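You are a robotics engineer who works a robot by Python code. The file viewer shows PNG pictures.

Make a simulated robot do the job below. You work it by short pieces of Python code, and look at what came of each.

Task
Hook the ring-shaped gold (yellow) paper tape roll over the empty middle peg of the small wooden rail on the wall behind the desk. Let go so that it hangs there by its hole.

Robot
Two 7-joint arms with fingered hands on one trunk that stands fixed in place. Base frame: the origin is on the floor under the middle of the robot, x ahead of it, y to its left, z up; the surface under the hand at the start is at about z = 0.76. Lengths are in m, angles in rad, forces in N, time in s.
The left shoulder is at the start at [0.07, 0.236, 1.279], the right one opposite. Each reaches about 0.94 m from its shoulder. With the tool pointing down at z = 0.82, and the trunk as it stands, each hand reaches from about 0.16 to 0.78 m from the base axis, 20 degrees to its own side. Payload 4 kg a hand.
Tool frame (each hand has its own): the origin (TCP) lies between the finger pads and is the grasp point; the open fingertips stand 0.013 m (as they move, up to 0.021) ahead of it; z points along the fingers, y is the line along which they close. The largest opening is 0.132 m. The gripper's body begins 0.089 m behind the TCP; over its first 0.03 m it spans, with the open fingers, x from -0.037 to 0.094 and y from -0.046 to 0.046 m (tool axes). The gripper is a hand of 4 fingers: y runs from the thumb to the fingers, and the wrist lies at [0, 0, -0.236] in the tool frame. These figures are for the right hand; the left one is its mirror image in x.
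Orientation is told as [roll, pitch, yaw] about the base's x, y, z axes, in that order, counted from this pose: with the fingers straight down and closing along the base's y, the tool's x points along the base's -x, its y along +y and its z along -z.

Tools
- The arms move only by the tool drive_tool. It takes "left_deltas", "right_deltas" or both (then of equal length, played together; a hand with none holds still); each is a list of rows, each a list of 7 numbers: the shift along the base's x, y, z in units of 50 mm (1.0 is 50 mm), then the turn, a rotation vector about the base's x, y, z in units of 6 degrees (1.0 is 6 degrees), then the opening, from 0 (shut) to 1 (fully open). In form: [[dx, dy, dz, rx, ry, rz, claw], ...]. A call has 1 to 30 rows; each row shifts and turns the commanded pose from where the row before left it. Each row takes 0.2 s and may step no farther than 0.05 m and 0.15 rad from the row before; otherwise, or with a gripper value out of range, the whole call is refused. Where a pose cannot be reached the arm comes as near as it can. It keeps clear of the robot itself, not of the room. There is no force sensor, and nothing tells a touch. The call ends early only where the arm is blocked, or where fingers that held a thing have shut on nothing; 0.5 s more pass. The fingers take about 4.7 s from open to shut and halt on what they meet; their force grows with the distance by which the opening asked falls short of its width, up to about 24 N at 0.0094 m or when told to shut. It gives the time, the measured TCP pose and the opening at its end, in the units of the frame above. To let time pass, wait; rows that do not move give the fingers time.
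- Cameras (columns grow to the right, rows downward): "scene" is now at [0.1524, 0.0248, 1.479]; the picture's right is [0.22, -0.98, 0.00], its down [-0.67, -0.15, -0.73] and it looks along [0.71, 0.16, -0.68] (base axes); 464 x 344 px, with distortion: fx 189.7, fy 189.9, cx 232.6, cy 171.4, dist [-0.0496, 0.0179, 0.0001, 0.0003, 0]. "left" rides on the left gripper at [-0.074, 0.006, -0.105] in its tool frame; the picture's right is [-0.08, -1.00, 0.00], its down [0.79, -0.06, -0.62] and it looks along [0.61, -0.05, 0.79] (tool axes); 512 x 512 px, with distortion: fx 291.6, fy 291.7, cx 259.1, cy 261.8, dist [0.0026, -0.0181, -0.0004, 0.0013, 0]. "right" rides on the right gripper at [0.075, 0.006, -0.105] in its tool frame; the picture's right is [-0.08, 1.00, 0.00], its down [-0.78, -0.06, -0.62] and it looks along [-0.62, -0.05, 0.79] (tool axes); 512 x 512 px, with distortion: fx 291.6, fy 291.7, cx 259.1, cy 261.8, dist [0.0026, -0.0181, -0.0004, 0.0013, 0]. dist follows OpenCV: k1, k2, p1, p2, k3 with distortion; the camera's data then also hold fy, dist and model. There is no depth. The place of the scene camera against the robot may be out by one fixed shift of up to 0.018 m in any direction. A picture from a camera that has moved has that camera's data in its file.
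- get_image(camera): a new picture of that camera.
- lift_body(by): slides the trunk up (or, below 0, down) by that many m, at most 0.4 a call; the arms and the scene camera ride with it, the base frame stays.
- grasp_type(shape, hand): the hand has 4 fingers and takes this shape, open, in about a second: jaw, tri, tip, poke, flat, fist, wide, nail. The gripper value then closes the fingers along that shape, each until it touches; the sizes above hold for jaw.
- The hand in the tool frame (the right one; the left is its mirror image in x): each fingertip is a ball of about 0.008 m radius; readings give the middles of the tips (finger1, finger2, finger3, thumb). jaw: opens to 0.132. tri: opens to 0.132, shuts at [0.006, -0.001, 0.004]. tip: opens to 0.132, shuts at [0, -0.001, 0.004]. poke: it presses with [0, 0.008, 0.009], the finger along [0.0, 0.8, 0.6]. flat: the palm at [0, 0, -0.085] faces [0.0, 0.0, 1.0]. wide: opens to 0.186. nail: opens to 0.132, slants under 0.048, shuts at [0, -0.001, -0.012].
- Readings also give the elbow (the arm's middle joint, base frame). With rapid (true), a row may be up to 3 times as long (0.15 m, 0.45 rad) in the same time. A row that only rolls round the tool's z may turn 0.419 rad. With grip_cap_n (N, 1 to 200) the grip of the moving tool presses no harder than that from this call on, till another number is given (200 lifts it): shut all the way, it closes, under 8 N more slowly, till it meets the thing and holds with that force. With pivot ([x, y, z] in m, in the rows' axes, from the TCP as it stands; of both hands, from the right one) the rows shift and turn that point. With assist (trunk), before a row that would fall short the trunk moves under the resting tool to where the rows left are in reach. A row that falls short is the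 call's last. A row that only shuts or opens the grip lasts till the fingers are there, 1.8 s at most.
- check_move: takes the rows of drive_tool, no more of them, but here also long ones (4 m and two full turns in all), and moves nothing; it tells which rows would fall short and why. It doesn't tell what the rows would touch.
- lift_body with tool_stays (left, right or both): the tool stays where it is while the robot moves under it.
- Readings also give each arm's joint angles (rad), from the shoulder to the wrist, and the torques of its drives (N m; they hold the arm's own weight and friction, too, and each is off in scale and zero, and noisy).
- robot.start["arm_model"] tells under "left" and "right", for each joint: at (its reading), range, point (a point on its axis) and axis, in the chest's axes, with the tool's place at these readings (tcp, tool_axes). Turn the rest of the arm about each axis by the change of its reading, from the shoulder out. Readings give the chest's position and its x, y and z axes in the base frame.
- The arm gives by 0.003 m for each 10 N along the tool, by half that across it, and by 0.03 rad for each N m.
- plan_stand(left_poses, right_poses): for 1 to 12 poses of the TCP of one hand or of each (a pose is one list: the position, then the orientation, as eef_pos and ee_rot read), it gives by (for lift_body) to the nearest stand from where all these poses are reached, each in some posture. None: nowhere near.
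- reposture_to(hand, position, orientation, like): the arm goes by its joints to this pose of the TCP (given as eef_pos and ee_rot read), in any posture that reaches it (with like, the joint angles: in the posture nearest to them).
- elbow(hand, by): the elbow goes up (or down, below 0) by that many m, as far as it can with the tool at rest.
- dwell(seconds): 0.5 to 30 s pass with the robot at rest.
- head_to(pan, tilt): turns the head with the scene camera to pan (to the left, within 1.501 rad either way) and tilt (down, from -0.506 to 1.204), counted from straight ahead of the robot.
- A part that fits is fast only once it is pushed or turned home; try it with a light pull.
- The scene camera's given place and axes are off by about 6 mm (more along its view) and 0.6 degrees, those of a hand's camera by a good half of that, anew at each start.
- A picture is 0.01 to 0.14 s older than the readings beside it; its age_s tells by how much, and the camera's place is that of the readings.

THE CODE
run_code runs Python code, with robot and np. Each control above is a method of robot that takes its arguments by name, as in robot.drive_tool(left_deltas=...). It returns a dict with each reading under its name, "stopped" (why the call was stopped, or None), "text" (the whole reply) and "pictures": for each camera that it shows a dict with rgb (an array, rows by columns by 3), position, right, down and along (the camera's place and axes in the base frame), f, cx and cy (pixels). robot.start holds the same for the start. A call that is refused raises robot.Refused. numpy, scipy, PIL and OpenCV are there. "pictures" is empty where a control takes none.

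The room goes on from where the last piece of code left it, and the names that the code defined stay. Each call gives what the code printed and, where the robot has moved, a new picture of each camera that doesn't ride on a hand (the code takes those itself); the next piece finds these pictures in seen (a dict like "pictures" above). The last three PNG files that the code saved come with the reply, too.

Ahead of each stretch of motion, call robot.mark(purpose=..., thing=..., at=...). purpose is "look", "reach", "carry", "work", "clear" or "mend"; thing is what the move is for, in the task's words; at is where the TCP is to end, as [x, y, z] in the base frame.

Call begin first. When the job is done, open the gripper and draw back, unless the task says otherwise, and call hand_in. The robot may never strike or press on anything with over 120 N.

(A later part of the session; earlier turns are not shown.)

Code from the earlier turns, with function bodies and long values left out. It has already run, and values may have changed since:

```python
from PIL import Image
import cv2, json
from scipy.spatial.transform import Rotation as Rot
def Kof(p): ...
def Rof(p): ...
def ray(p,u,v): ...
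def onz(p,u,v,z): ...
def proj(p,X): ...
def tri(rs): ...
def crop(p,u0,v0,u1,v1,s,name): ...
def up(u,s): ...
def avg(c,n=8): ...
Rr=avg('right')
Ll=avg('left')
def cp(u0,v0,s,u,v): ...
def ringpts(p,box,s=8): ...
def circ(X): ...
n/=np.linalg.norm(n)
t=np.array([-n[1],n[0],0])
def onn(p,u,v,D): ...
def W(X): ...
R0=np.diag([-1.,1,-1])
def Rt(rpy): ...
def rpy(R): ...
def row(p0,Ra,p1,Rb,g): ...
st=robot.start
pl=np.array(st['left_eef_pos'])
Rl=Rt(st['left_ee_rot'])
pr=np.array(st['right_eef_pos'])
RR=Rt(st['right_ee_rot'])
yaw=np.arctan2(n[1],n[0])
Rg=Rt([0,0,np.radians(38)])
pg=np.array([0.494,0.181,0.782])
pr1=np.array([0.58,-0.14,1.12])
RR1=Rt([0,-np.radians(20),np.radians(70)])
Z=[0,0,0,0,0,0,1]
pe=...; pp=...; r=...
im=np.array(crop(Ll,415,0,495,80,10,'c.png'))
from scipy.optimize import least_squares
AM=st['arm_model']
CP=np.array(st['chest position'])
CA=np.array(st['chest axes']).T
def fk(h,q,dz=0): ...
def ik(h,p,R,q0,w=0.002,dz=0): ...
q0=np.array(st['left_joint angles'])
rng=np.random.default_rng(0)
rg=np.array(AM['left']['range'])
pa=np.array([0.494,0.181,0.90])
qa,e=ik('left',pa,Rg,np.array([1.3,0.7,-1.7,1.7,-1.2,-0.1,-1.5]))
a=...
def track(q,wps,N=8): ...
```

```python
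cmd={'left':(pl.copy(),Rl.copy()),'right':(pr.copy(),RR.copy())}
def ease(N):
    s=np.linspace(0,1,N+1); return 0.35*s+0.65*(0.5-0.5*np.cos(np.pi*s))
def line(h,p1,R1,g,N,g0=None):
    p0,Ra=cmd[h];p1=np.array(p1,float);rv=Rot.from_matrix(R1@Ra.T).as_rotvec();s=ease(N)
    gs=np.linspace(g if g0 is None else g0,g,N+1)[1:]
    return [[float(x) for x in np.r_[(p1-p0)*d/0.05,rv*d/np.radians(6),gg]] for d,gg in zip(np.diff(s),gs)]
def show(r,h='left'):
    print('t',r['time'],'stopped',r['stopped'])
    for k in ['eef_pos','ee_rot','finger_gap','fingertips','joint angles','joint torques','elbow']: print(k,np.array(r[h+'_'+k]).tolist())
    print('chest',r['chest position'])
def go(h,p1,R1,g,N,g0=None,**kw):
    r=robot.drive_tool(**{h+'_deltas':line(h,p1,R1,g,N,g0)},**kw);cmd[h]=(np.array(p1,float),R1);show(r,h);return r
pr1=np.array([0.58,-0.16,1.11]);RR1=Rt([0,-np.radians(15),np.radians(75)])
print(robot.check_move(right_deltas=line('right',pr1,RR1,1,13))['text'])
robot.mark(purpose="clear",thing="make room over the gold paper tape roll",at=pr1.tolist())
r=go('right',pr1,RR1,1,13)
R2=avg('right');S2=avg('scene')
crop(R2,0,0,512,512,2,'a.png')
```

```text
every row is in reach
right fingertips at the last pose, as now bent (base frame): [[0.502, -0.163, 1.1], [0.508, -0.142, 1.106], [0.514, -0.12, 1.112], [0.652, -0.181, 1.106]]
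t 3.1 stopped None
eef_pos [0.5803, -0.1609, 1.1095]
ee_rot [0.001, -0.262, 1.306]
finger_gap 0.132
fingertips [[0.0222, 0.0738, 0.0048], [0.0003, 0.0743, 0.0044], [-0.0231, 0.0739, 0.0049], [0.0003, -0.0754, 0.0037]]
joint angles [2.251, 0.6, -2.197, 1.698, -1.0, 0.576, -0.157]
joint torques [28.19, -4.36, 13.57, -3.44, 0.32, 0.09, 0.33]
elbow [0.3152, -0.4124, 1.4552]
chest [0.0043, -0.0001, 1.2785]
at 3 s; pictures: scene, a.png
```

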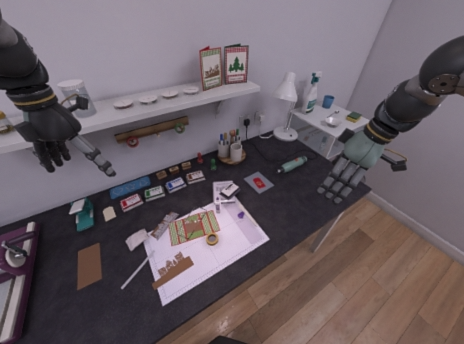

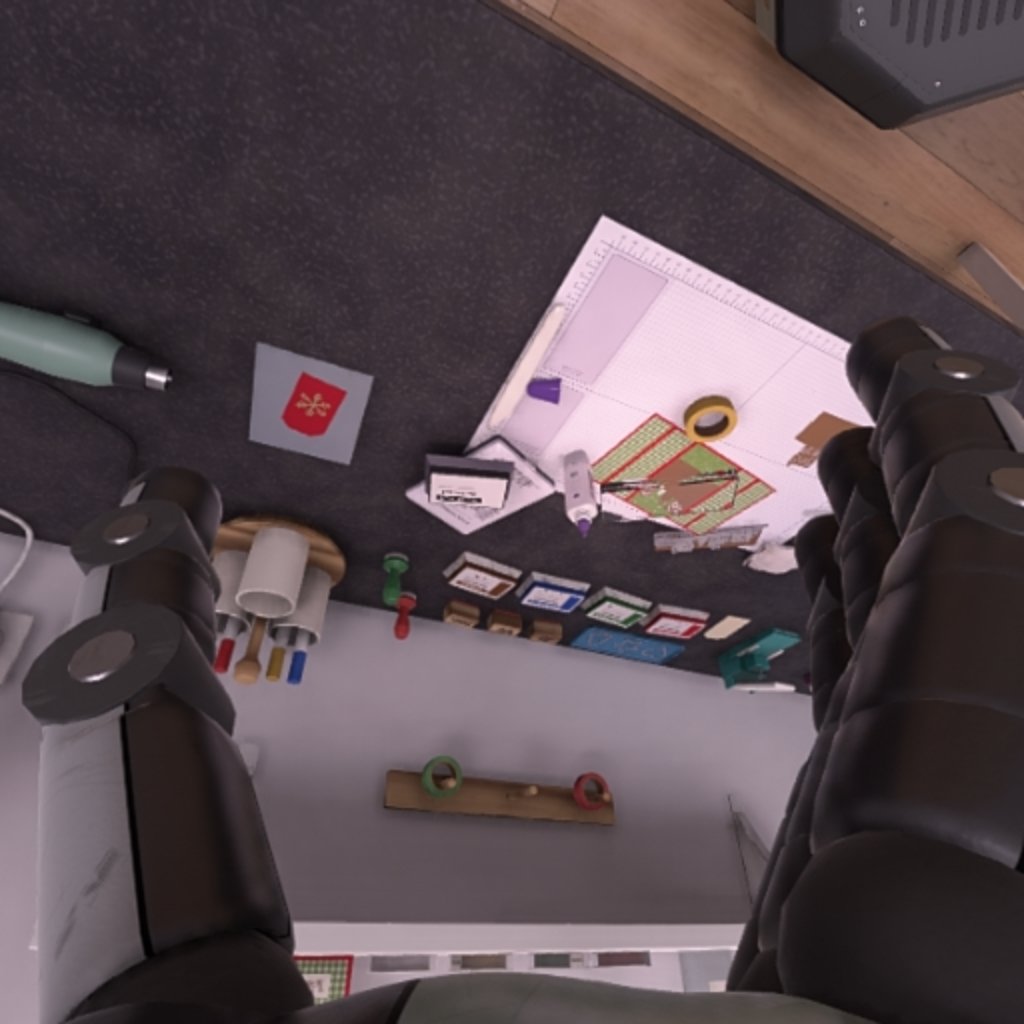

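```python
crop(R2,185,365,315,425,10,'a.png')
crop(S2,100,95,210,165,10,'b.png')
crop(R2,280,170,400,290,8,'c.png')
for z in [0.768,0.772,0.776]:
    for c in ringpts(R2,(335,192,375,223)): print(z,circ(np.array([onz(R2,u,v,z) for u,v in c])))
print(tri([ray(R2,up(603,2),up(215,2)),ray(Rr,up(296,2),up(225,2))]))
print('card',tri([ray(R2,up(655,2),up(413,2)),ray(Rr,up(589,2),up(190,2))]))
print('tag',tri([ray(R2,up(373,2),up(376,2)),ray(Rr,up(445,2),up(491,2))]))
print('tag',tri([ray(R2,up(349,2),up(464,2)),ray(Rr,up(549,2),up(553,2))]))
```

```text
0.768 (array([0.4988, 0.1874]), np.float64(0.028747241058845803), np.float64(0.0030582277441133718))
0.768 (array([0.4957, 0.1903]), np.float64(0.01603511413734354), np.float64(0.00019113871902796703))
0.772 (array([0.4993, 0.1832]), np.float64(0.028474948934210733), np.float64(0.003029260396312125))
0.772 (array([0.4962, 0.186 ]), np.float64(0.01588323050828612), np.float64(0.00018932826466824167))
0.776 (array([0.4998, 0.179 ]), np.float64(0.028202656809569255), np.float64(0.0030002930485109338))
0.776 (array([0.4967, 0.1818]), np.float64(0.01573134687923374), np.float64(0.0001875178103085235))
(array([ 0.5491, -0.0426,  0.763 ]), [np.float64(0.001498895770785561), np.float64(0.001498895770785694)])
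card (array([0.5438, 0.1606, 0.763 ]), [np.float64(0.0015213544518479945), np.float64(0.0015213544518482389)])
tag (array([0.7789, 0.0259, 0.7624]), [np.float64(0.0001512185002731021), np.float64(0.0001512185002734197)])
tag (array([0.8636, 0.1192, 0.7614]), [np.float64(0.0003866487398397245), np.float64(0.0003866487398394556)])
at 3 s; pictures: a.png, b.png, c.png
```

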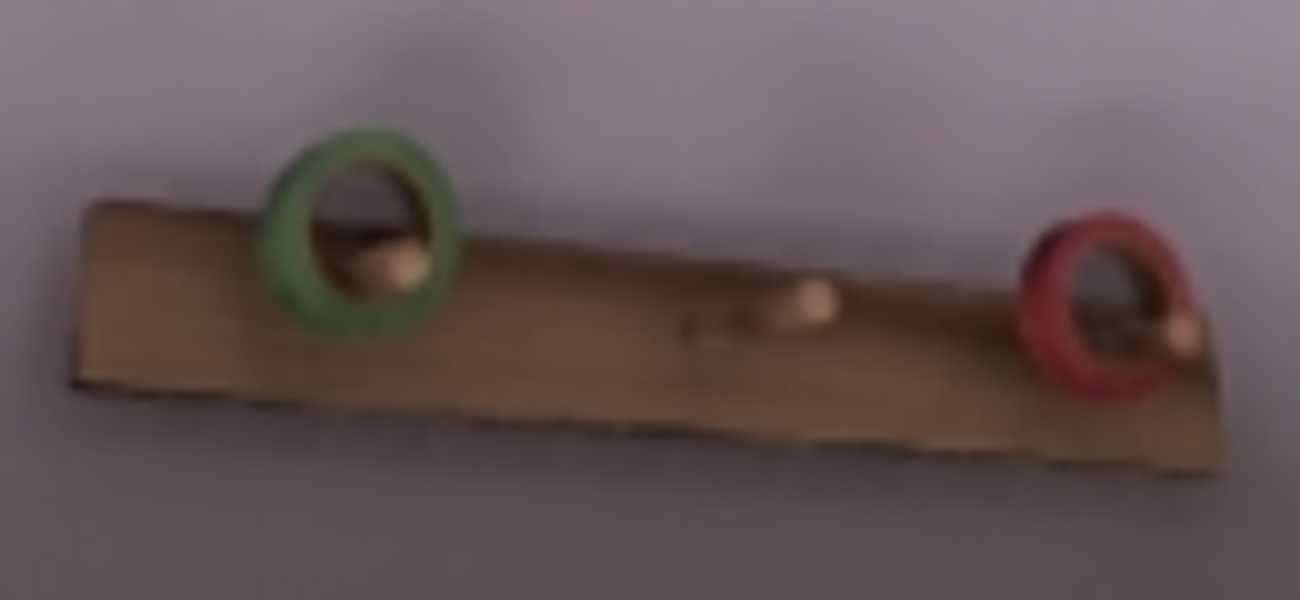

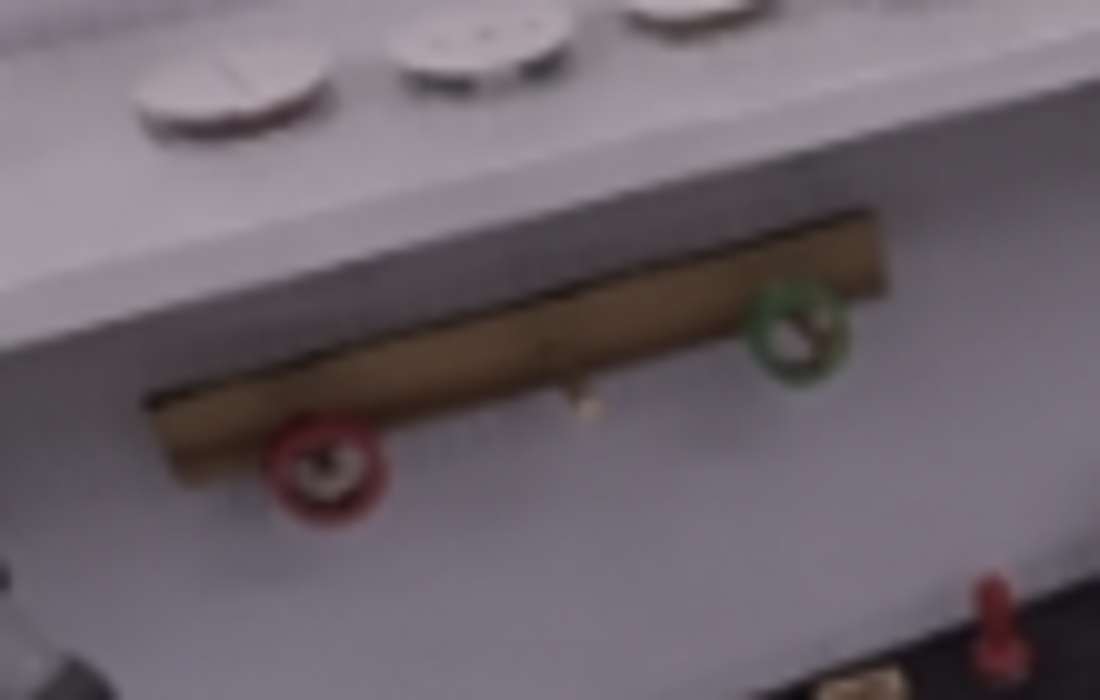

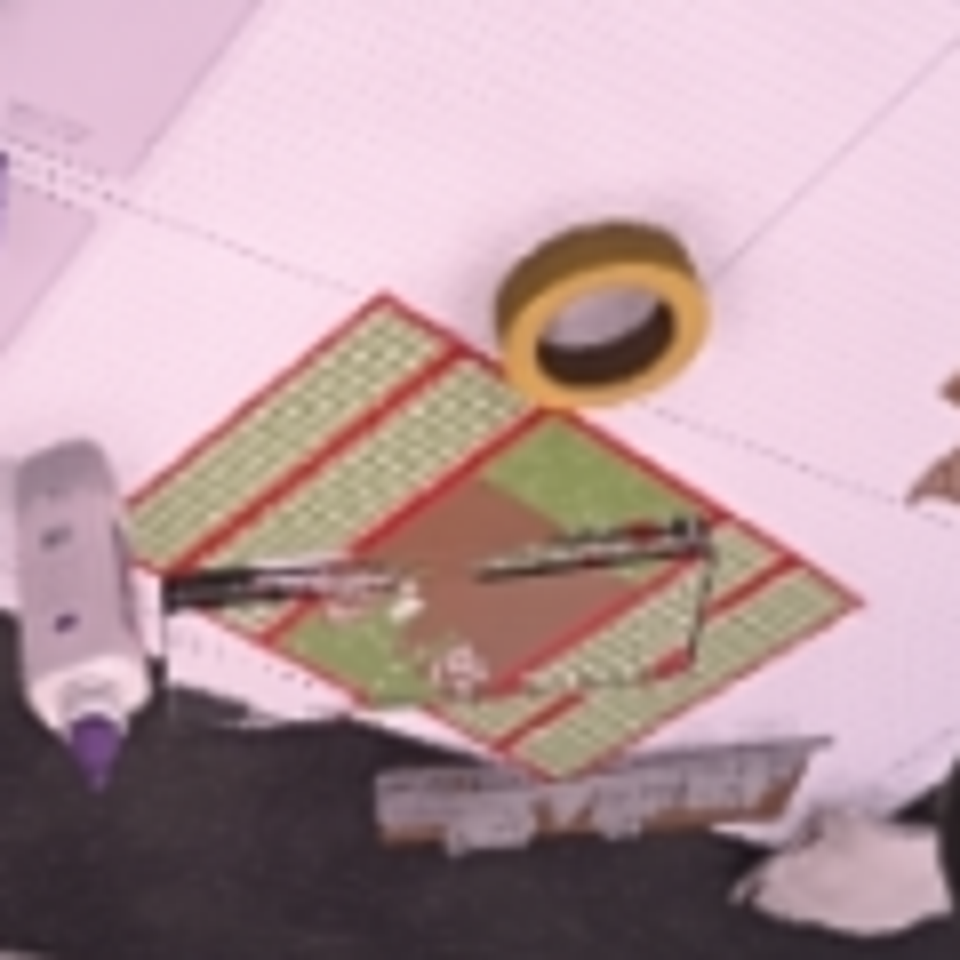

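```python
for nm,a,b in [('tip',(820,301),(587,406)),('base',(700,330),(552,350)),('TL',(1222,468),(147,410)),('BL',(1210,312),(180,487)),('TR',(80,382),(880,216)),('BR',(95,200),(887,294))]:
    X,e=tri([ray(R2,*cp(185,365,10,*a)),ray(S2,*cp(100,95,10,*b))]);print(nm,X,W(X),np.round(e,4))
print('glue top',tri([ray(R2,*cp(280,170,8,98,790)),ray(Rr,up(655,2),up(369,2))]))
for D in [0.85,0.87,0.89]:
    print('shelf',W(onn(R2,up(520,2),up(923,2),D)),W(onn(S2,*cp(100,95,10,500,222),D)))
for uv in [(0,535),(340,602),(560,648),(805,696)]: print(W(onz(R2,up(uv[0],2),up(uv[1],2),0.761)))
```

```text
tip [0.797  0.5116 1.0132] [ 0.9315 -0.1709  1.0132] [0.0008 0.0008]
base [0.848  0.5604 1.0063] [ 1.0021 -0.1702  1.0063] [0.0011 0.0011]
TL [0.7315 0.688  1.0295] [1.0042 0.0026 1.0295] [0.0007 0.0007]
BL [0.7312 0.6908 0.987 ] [1.0059 0.0049 0.987 ] [0.0016 0.0016]
TR [0.9662 0.4356 1.031 ] [ 1.0031 -0.3421  1.031 ] [0.0001 0.0001]
BR [0.97   0.4408 0.9854] [ 1.0095 -0.3408  0.9854] [0.001 0.001]
glue top (array([0.6309, 0.1919, 0.8667]), [np.float64(0.0037424855037449475), np.float64(0.0037424855037448495)])
shelf [ 0.85   -0.2364  1.1593] [ 0.85   -0.152   1.1457]
shelf [ 0.87   -0.226   1.1584] [ 0.87   -0.1538  1.1365]
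shelf [ 0.89   -0.2156  1.1574] [ 0.89   -0.1555  1.1273]
[ 1.0272 -0.8566  0.761 ]
[ 1.0122 -0.4401  0.761 ]
[ 1.0109 -0.0652  0.761 ]
[0.9965 0.5147 0.761 ]
at 3 s; pictures: none, as the robot has not moved
```

```python
pa=np.array([0.495,0.181,0.87])
qa,e=ik('left',pa,Rg,np.array([1.5,0.62,-1.85,1.76,-1.22,-0.2,-1.35]));print(qa,e)
print(min(fk('left',q0+s*(qa-q0))[0][2] for s in np.linspace(0,1,30)))
robot.mark(purpose="reach",thing="gold paper tape roll",at=[0.495,0.181,0.783])
r=robot.reposture_to(hand='left',position=pa.tolist(),orientation=rpy(Rg).tolist(),like=qa.tolist())
show(r);cmd['left']=(pa,Rg)
L2=avg('left');R3=avg('right')
crop(L2,0,0,512,512,2,'a.png');crop(R3,0,0,512,512,2,'b.png')
```

```text
[ 1.5378  0.6403 -1.8316  1.7909 -1.3025 -0.0865 -1.3365] 2.4185099624939334e-06
0.8653320576433431
t 8.3 stopped None
eef_pos [0.4947, 0.1801, 0.8712]
ee_rot [-0.004, 0.002, 0.663]
finger_gap 0.1317
fingertips [[-0.023, 0.0738, 0.0046], [0.0001, 0.0741, 0.0047], [0.0226, 0.0737, 0.0053], [-0.0001, -0.0759, 0.0046]]
joint angles [1.573, 0.644, -1.876, 1.817, -1.269, -0.073, -1.318]
joint torques [18.64, 1.83, 8.36, 0.28, -0.04, 0.0, -0.1]
elbow [0.3681, 0.4198, 1.2715]
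chest [0.0057, -0.0013, 1.28]
at 8 s; pictures: scene, a.png, b.png
```

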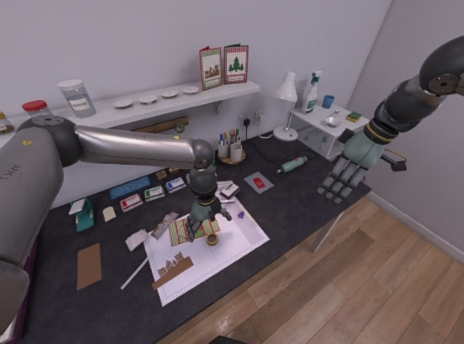

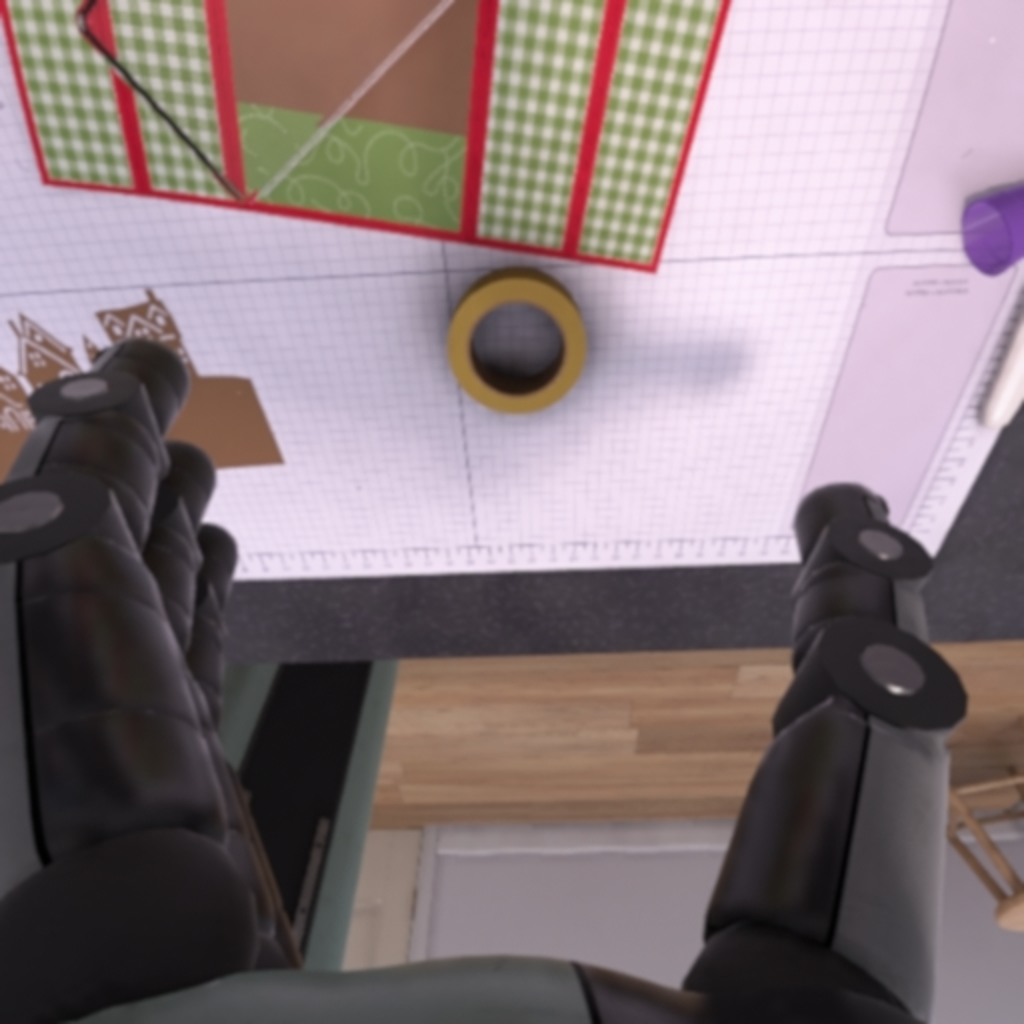

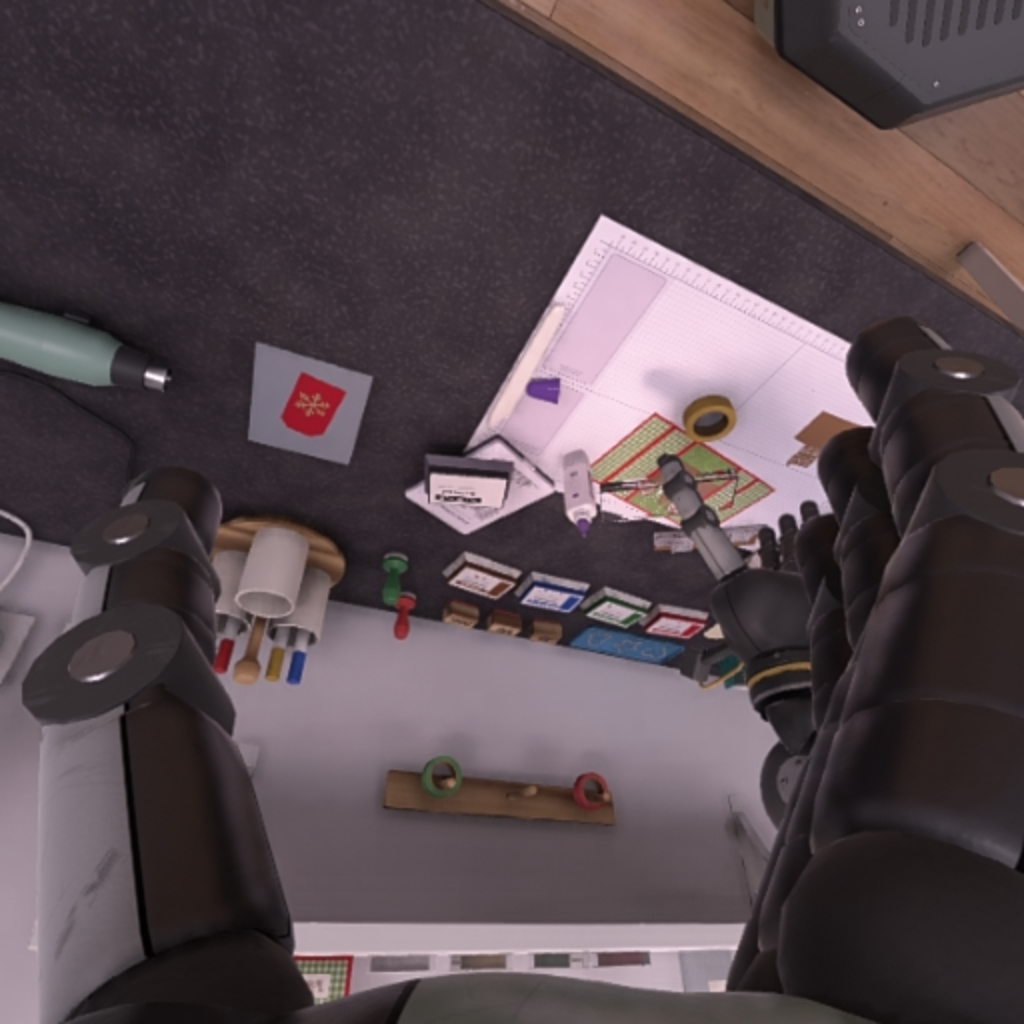

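```python
def ringpts2(p,box,s=6,frac=0.6):
    u0,v0,u1,v1=box
    a=np.array(Image.fromarray(p['rgb']).crop(box).resize(((u1-u0)*s,(v1-v0)*s),Image.BICUBIC)).astype(int)
    sc=(a[...,0]+a[...,1])/2-a[...,2]
    ok=(a[...,1]>0.62*a[...,0])&(a[...,0]>a[...,1]+5)
    m=((sc>frac*np.percentile(sc[ok&(sc>25)],70))&ok).astype(np.uint8)
    cs,h=cv2.findContours(m,cv2.RETR_CCOMP,cv2.CHAIN_APPROX_NONE)
    cs=sorted(cs,key=cv2.contourArea)[::-1][:2]
    return [np.array([cp(u0,v0,s,*q[0]) for q in c[::6]]) for c in cs]
for z in [0.772,0.776,0.78]:
    for c in ringpts2(L2,(215,128,305,215)): print(z,circ(np.array([onz(L2,u,v,z) for u,v in c])))
crop(L2,200,110,340,220,8,'a.png')
print('cross',tri([ray(L2,up(447,2),up(270,2)),ray(Ll,*cp(415,0,10,125,355))]))
print('cardL',tri([ray(L2,up(44,2),up(184,2)),ray(Ll,up(681,2),up(154,2))]))
print('cardR',tri([ray(L2,up(657,2),up(272,2)),ray(R2,up(655,2),up(413,2)),ray(Rr,up(589,2),up(190,2))]))
print('brown',tri([ray(L2,up(284,2),up(463,2)),ray(Ll,up(797,2),up(231,2))]),tri([ray(L2,up(250,2),up(378,2)),ray(Ll,up(776,2),up(194,2))]))
pm=np.array(r['left_eef_pos']);Rm=Rt(r['left_ee_rot'])
print(proj(L2,pm+np.array(r['left_fingertips'])@Rm.T)*2+.5)
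print(proj(R3,pm+np.array(r['left_fingertips'])@Rm.T)*2+.5)
```

```text
0.772 (array([0.4913, 0.178 ]), np.float64(0.024727712602635437), np.float64(0.0003169449661096167))
0.772 (array([0.4908, 0.1775]), np.float64(0.017743611695466583), np.float64(8.002899095529502e-05))
0.776 (array([0.4925, 0.1791]), np.float64(0.024239745901059897), np.float64(0.00031069050205219915))
0.776 (array([0.492 , 0.1785]), np.float64(0.01739346642273498), np.float64(7.844973114365114e-05))
0.78 (array([0.4936, 0.1801]), np.float64(0.023751779199476433), np.float64(0.0003044360379947868))
0.78 (array([0.4932, 0.1796]), np.float64(0.017043321150009824), np.float64(7.68704713320016e-05))
cross (array([0.4931, 0.2126, 0.7591]), [np.float64(0.0013295238247726104), np.float64(0.0013295238247726044)])
cardL (array([0.4313, 0.3246, 0.7662]), [np.float64(0.002430479753961577), np.float64(0.0024304797539616567)])
cardR (array([0.5429, 0.1595, 0.765 ]), [np.float64(0.001579737288836168), np.float64(0.0023956542994282813), np.float64(0.0011211712859870821)])
brown (array([0.3873, 0.2171, 0.7643]), [np.float64(0.0022090142726878476), np.float64(0.0022090142726878354)]) (array([0.4123, 0.2445, 0.7644]), [np.float64(0.0009499104129804115), np.float64(0.000949910412980394)])
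[[155.3616 372.2874]
 [185.6985 470.4884]
 [213.4195 546.2374]
 [845.5311 512.9972]]
[[768.1269 532.2408]
 [788.7462 519.6864]
 [809.3027 506.0849]
 [671.2881 463.2931]]
at 8 s; pictures: a.png
```

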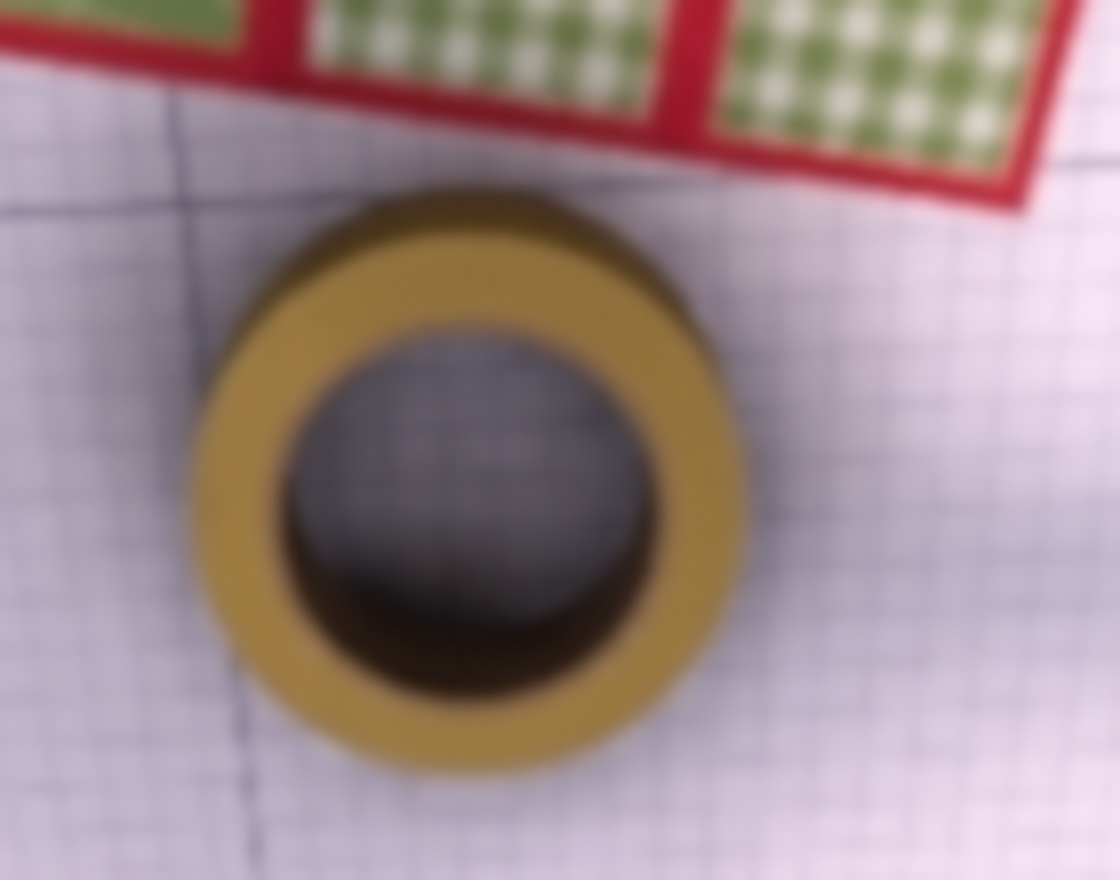

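```python
robot.mark(purpose="reach",thing="gold paper tape roll",at=[0.494,0.1805,0.783])
r=go('left',[0.494,0.1808,0.805],Rg,0.54,11,g0=1.0)
L3=avg('left');R3=avg('right')
crop(L3,0,0,512,512,2,'a.png');crop(R3,300,170,420,290,8,'b.png')
for z in [0.772,0.776,0.78]:
    for c in ringpts2(L3,(200,150,325,290)): print(z,circ(np.array([onz(L3,u,v,z) for u,v in c])))
```

```text
t 11.0 stopped None
eef_pos [0.4942, 0.1812, 0.8052]
ee_rot [-0.002, 0.004, 0.663]
finger_gap 0.0765
fingertips [[-0.0236, 0.044, 0.005], [-0.0002, 0.0438, 0.0048], [0.0237, 0.0444, 0.0055], [-0.0002, -0.049, 0.0038]]
joint angles [1.456, 0.609, -1.922, 1.714, -1.166, -0.154, -1.388]
joint torques [18.61, 1.9, 7.94, 1.42, -0.06, -0.05, -0.13]
elbow [0.366, 0.4115, 1.2336]
chest [0.0059, -0.0014, 1.28]
0.772 (array([0.4613, 0.1326]), np.float64(0.00974153546082249), np.float64(0.0032283725631415696))
0.772 (array([0.5313, 0.2063]), np.float64(0.013034015676745154), np.float64(0.0012904855137402444))
0.776 (array([0.4639, 0.1355]), np.float64(0.009459172114134776), np.float64(0.00313479654681934))
0.776 (array([0.5319, 0.207 ]), np.float64(0.012656218120890734), np.float64(0.0012530801365301647))
0.78 (array([0.4665, 0.1384]), np.float64(0.009176808767450998), np.float64(0.0030412205304957414))
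0.78 (array([0.5325, 0.2078]), np.float64(0.012278420565029728), np.float64(0.0012156747593211885))
at 11 s; pictures: scene, a.png, b.png
```

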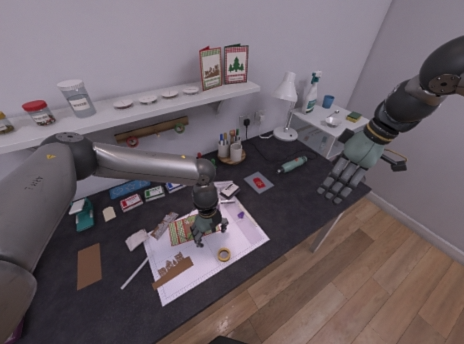

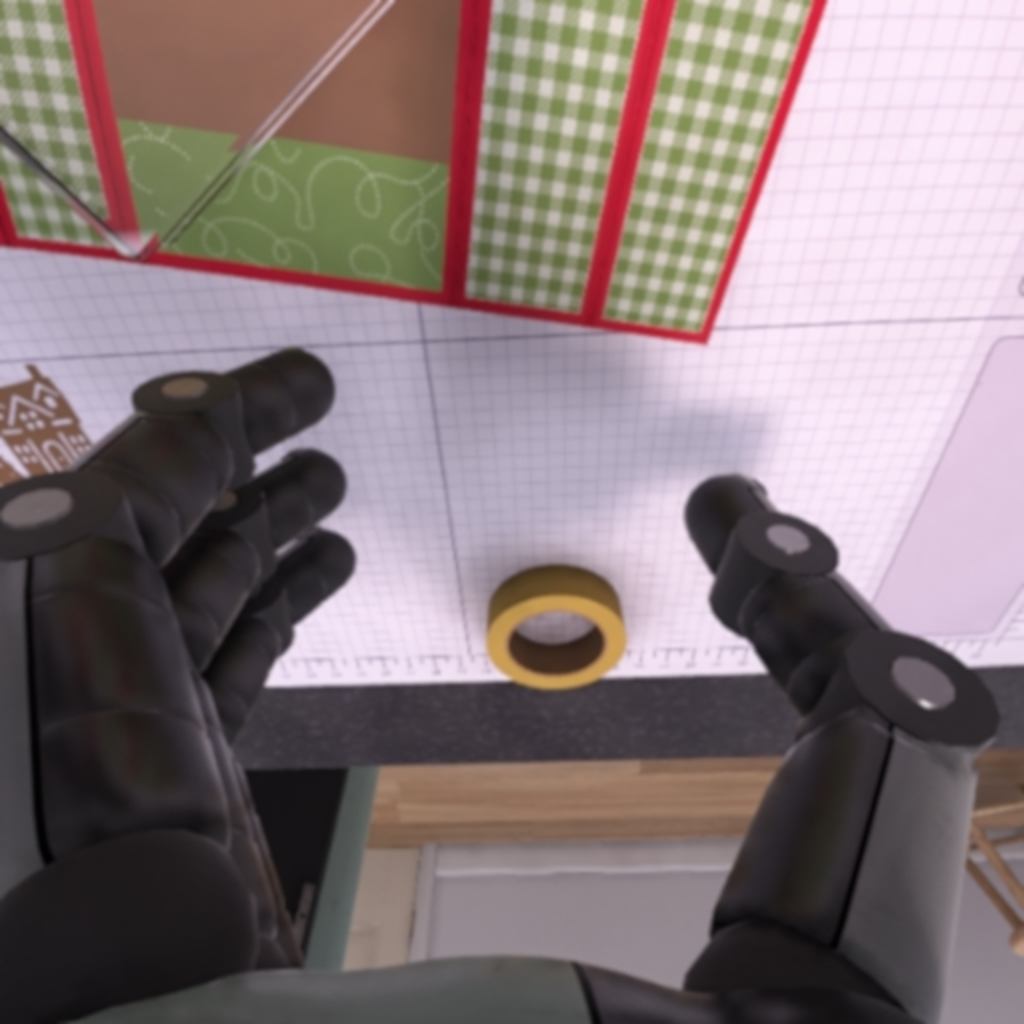

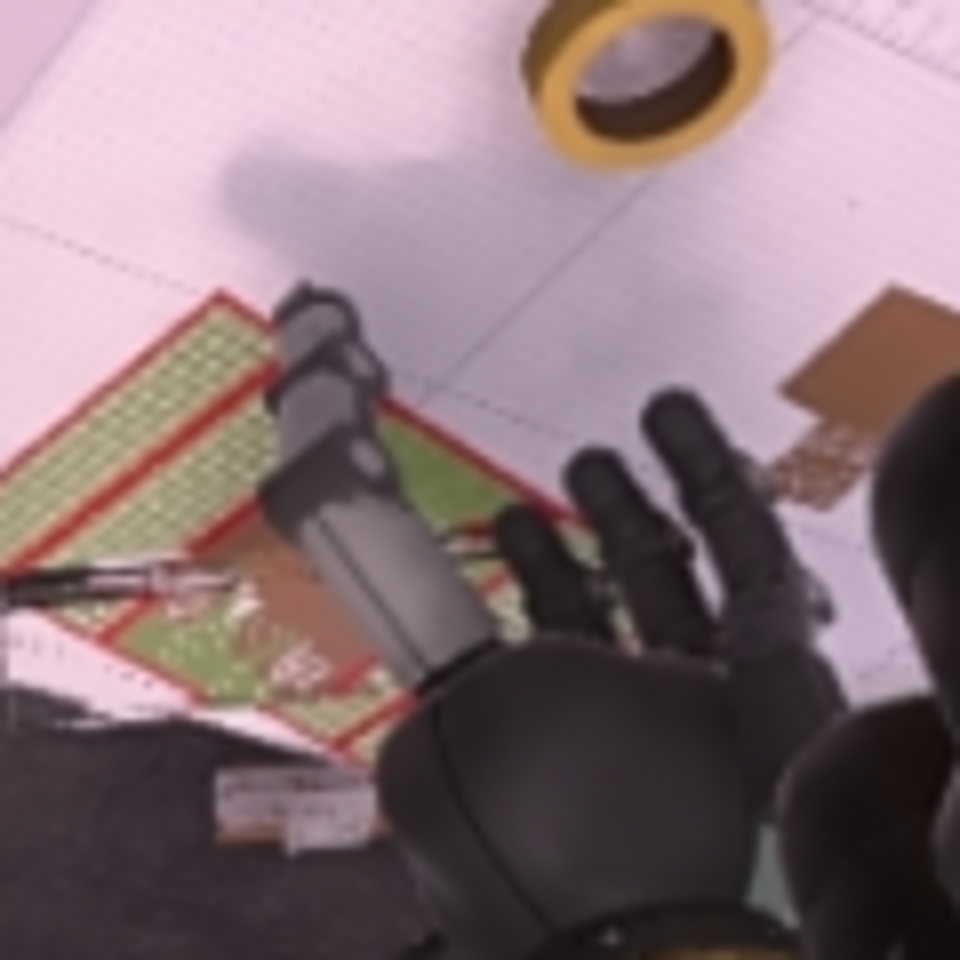

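```python
L4=avg('left');R4=avg('right')
for p in [L3,L4]:
  for z in [0.774,0.778]:
    for c in ringpts2(p,(235,275,322,352)): print('L',z,circ(np.array([onz(p,u,v,z) for u,v in c])))
for z in [0.774,0.778]:
    for c in ringpts2(R4,(355,155,405,198)): print('R',z,circ(np.array([onz(R4,u,v,z) for u,v in c])))
crop(L4,220,260,340,370,8,'a.png');crop(R4,310,130,430,250,8,'b.png')
print('cross',tri([ray(L2,up(447,2),up(270,2)),ray(L3,up(426,2),up(341,2)),ray(R3,*cp(300,170,8,440,387))]))
print('card',tri([ray(L2,up(657,2),up(272,2)),ray(L3,up(708,2),up(344,2))]))
```

```text
L 0.774 (array([0.4428, 0.1141]), np.float64(0.02566014032189059), np.float64(0.0008581231738488457))
L 0.774 (array([0.4419, 0.1137]), np.float64(0.017321599185339237), np.float64(9.614700857808479e-05))
L 0.778 (array([0.446 , 0.1176]), np.float64(0.024905430312419187), np.float64(0.0008328842569709338))
L 0.778 (array([0.4452, 0.1172]), np.float64(0.016812140385764743), np.float64(9.331915538461282e-05))
L 0.774 (array([0.4427, 0.1141]), np.float64(0.025596241543209892), np.float64(0.0008019440126049184))
L 0.774 (array([0.4419, 0.1137]), np.float64(0.017334028574004737), np.float64(0.00010513687717678114))
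L 0.778 (array([0.4459, 0.1175]), np.float64(0.02484341090968755), np.float64(0.0007783574239989279))
L 0.778 (array([0.4452, 0.1172]), np.float64(0.01682420420418211), np.float64(0.0001020446160833453))
R 0.774 (array([0.447 , 0.1182]), np.float64(0.02655993594532169), np.float64(0.0015418462078626673))
R 0.774 (array([0.446 , 0.1216]), np.float64(0.016386856939098138), np.float64(0.00013439621142900506))
R 0.778 (array([0.448 , 0.1146]), np.float64(0.02630473598427857), np.float64(0.001527031447277864))
R 0.778 (array([0.447, 0.118]), np.float64(0.01622940455439053), np.float64(0.00013310487142007333))
cross (array([0.4953, 0.2122, 0.765 ]), [np.float64(0.0016280607341530912), np.float64(0.0001525526105493561), np.float64(0.0016597434654178254)])
card (array([0.5422, 0.1582, 0.7631]), [np.float64(0.000831796051626448), np.float64(0.000831796051626442)])
at 11 s; pictures: a.png, b.png
```

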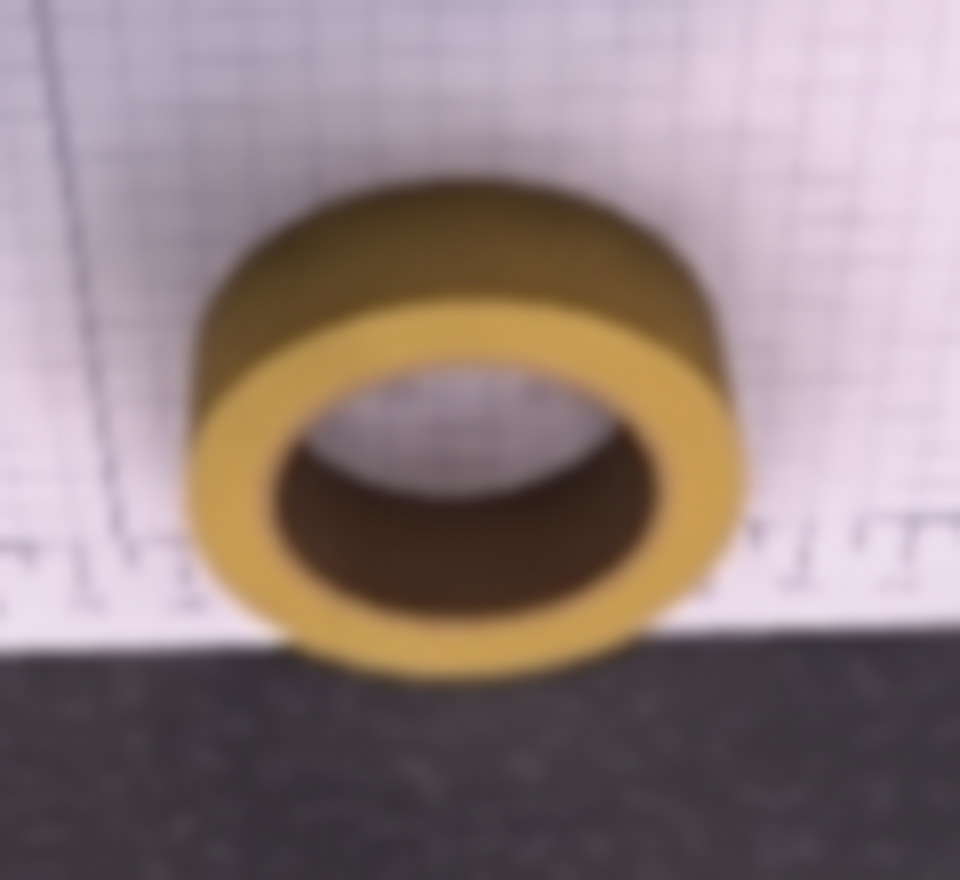

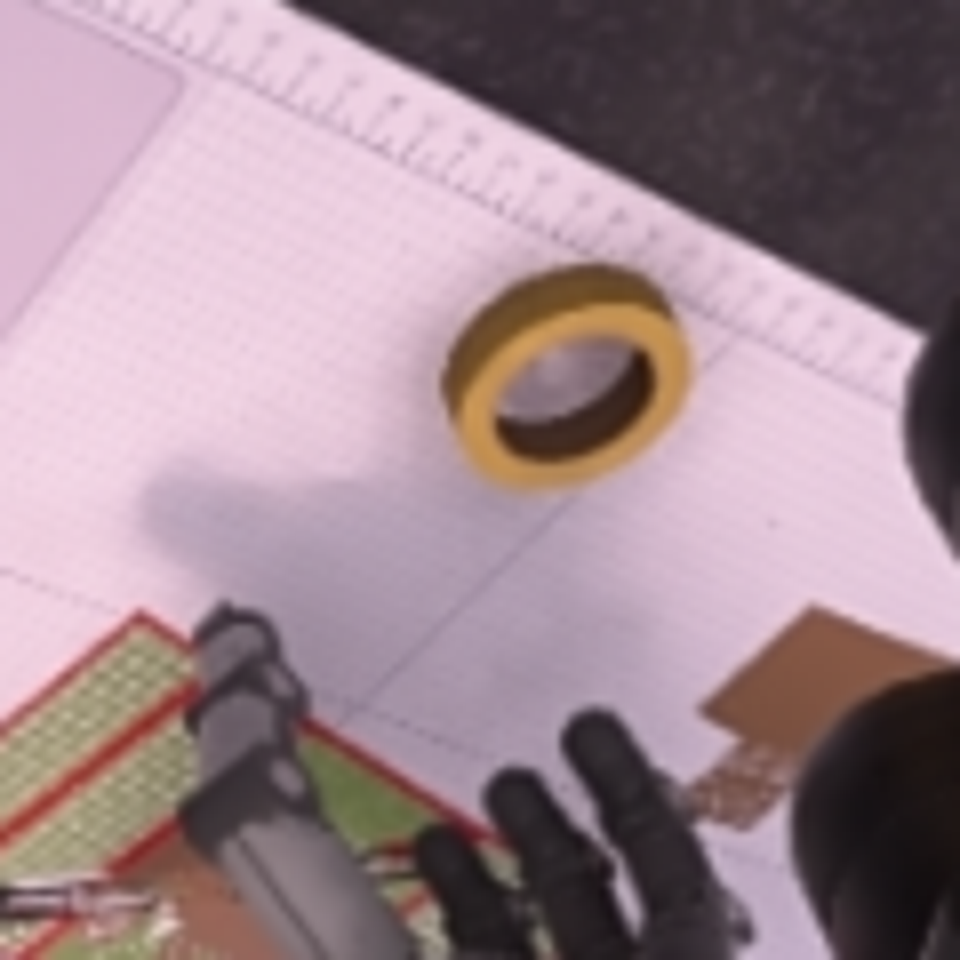

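```python
pg=np.array([0.445,0.1192,0.7775])
p1=np.r_[pg[:2],0.803]
print(robot.check_move(left_deltas=line('left',p1,Rg,.54,6)+[row(p1,Rg,pg,Rg,.54)])['text'])
robot.mark(purpose="reach",thing="gold paper tape roll",at=pg.tolist())
r=go('left',p1,Rg,0.54,6)
L3=avg('left')
crop(L3,0,0,512,512,2,'a.png')
for z in [0.774,0.778]:
    for c in ringpts2(L3,(200,155,330,290)): print(z,circ(np.array([onz(L3,u,v,z) for u,v in c])))
```

```text
every row is in reach
left fingertips at the last pose, as now bent (base frame): [[0.436, 0.168, 0.773], [0.418, 0.154, 0.773], [0.4, 0.14, 0.773], [0.475, 0.081, 0.774]]
t 12.7 stopped None
eef_pos [0.4452, 0.1191, 0.8027]
ee_rot [-0.002, 0.002, 0.663]
finger_gap 0.0708
fingertips [[-0.0227, 0.043, 0.0046], [0.0007, 0.0424, 0.0044], [0.023, 0.0428, 0.0051], [0.0001, -0.0455, 0.0039]]
joint angles [1.433, 0.499, -1.918, 1.838, -1.196, -0.227, -1.161]
joint torques [18.08, 1.05, 8.61, 1.52, -0.11, 0.18, 0.01]
elbow [0.3872, 0.3766, 1.2248]
chest [0.0051, -0.0007, 1.2789]
0.774 (array([0.4437, 0.1163]), np.float64(0.025485596504497717), np.float64(0.0010325202279461258))
0.774 (array([0.4424, 0.1154]), np.float64(0.017737038128325763), np.float64(7.525247530788931e-05))
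0.778 (array([0.4454, 0.1179]), np.float64(0.024717958055571428), np.float64(0.0010014202210802848))
0.778 (array([0.4442, 0.117 ]), np.float64(0.01720278999193414), np.float64(7.298583448536444e-05))
at 13 s; pictures: scene, a.png
```

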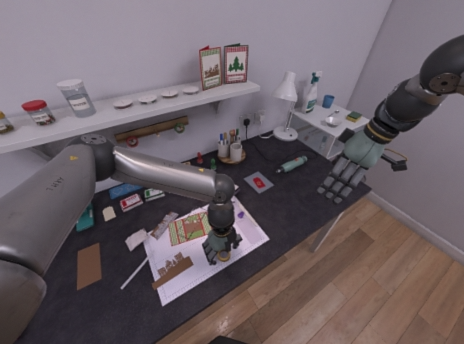

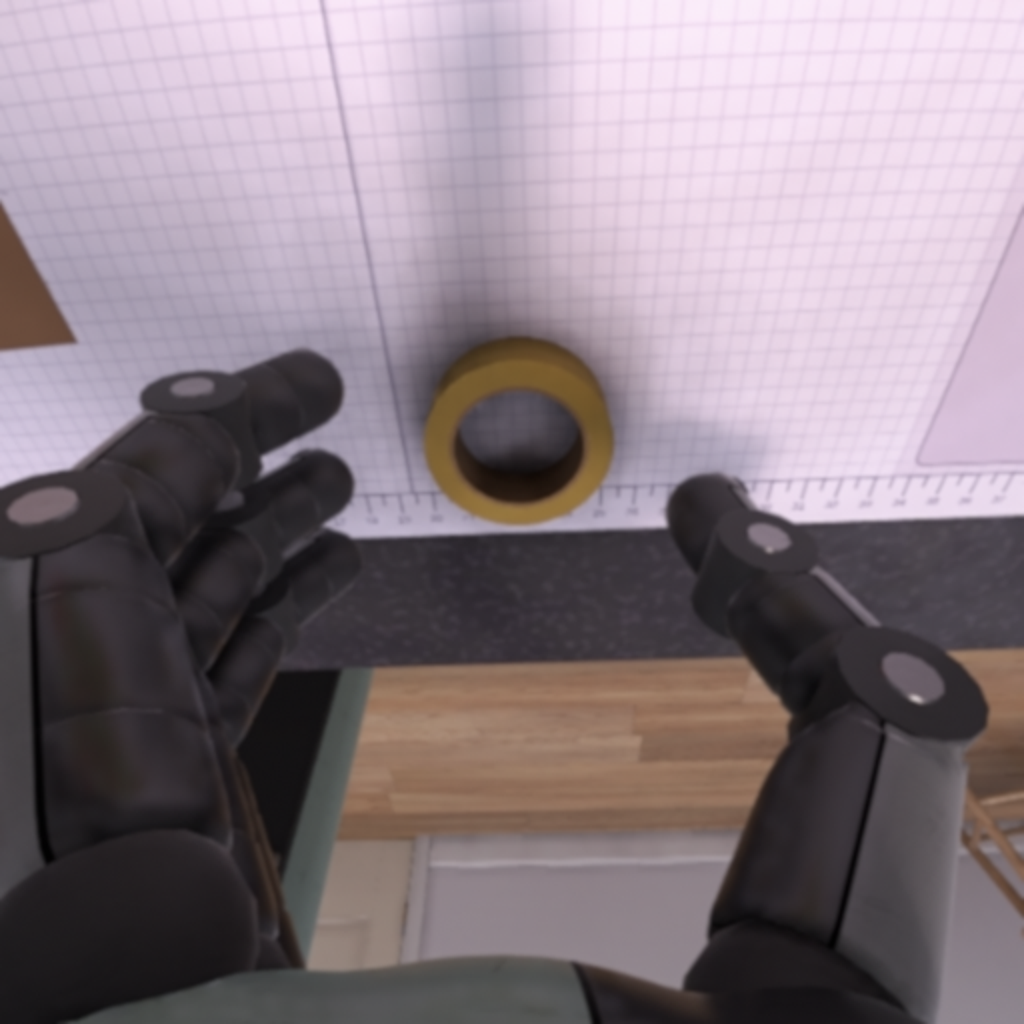

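```python
pg=np.array([0.4443,0.1187,0.777])
robot.mark(purpose="reach",thing="gold paper tape roll",at=pg.tolist())
rows=line('left',pg,Rg,.54,4)+[[0,0,0,0,0,0,.54],[0,0,0,0,0,0,0]]
r=robot.drive_tool(left_deltas=rows,grip_cap_n=12);cmd['left']=(pg,Rg);show(r)
L3=avg('left');R3=avg('right')
crop(L3,0,0,512,512,2,'a.png');crop(R3,320,130,440,250,8,'b.png')
```

```text
t 16.5 stopped None
eef_pos [0.4448, 0.1177, 0.7774]
ee_rot [-0.002, 0.002, 0.663]
finger_gap 0.0366
fingertips [[-0.0224, 0.0193, 0.0046], [-0.0005, 0.0292, 0.0044], [0.0221, 0.0164, 0.0047], [-0.0004, -0.0314, 0.003]]
joint angles [1.386, 0.482, -1.939, 1.785, -1.154, -0.255, -1.197]
joint torques [17.6, 2.4, 8.01, 2.25, -0.03, -0.04, -0.06]
elbow [0.3836, 0.3683, 1.2083]
chest [0.005, -0.0006, 1.2789]
at 17 s; pictures: scene, a.png, b.png
```

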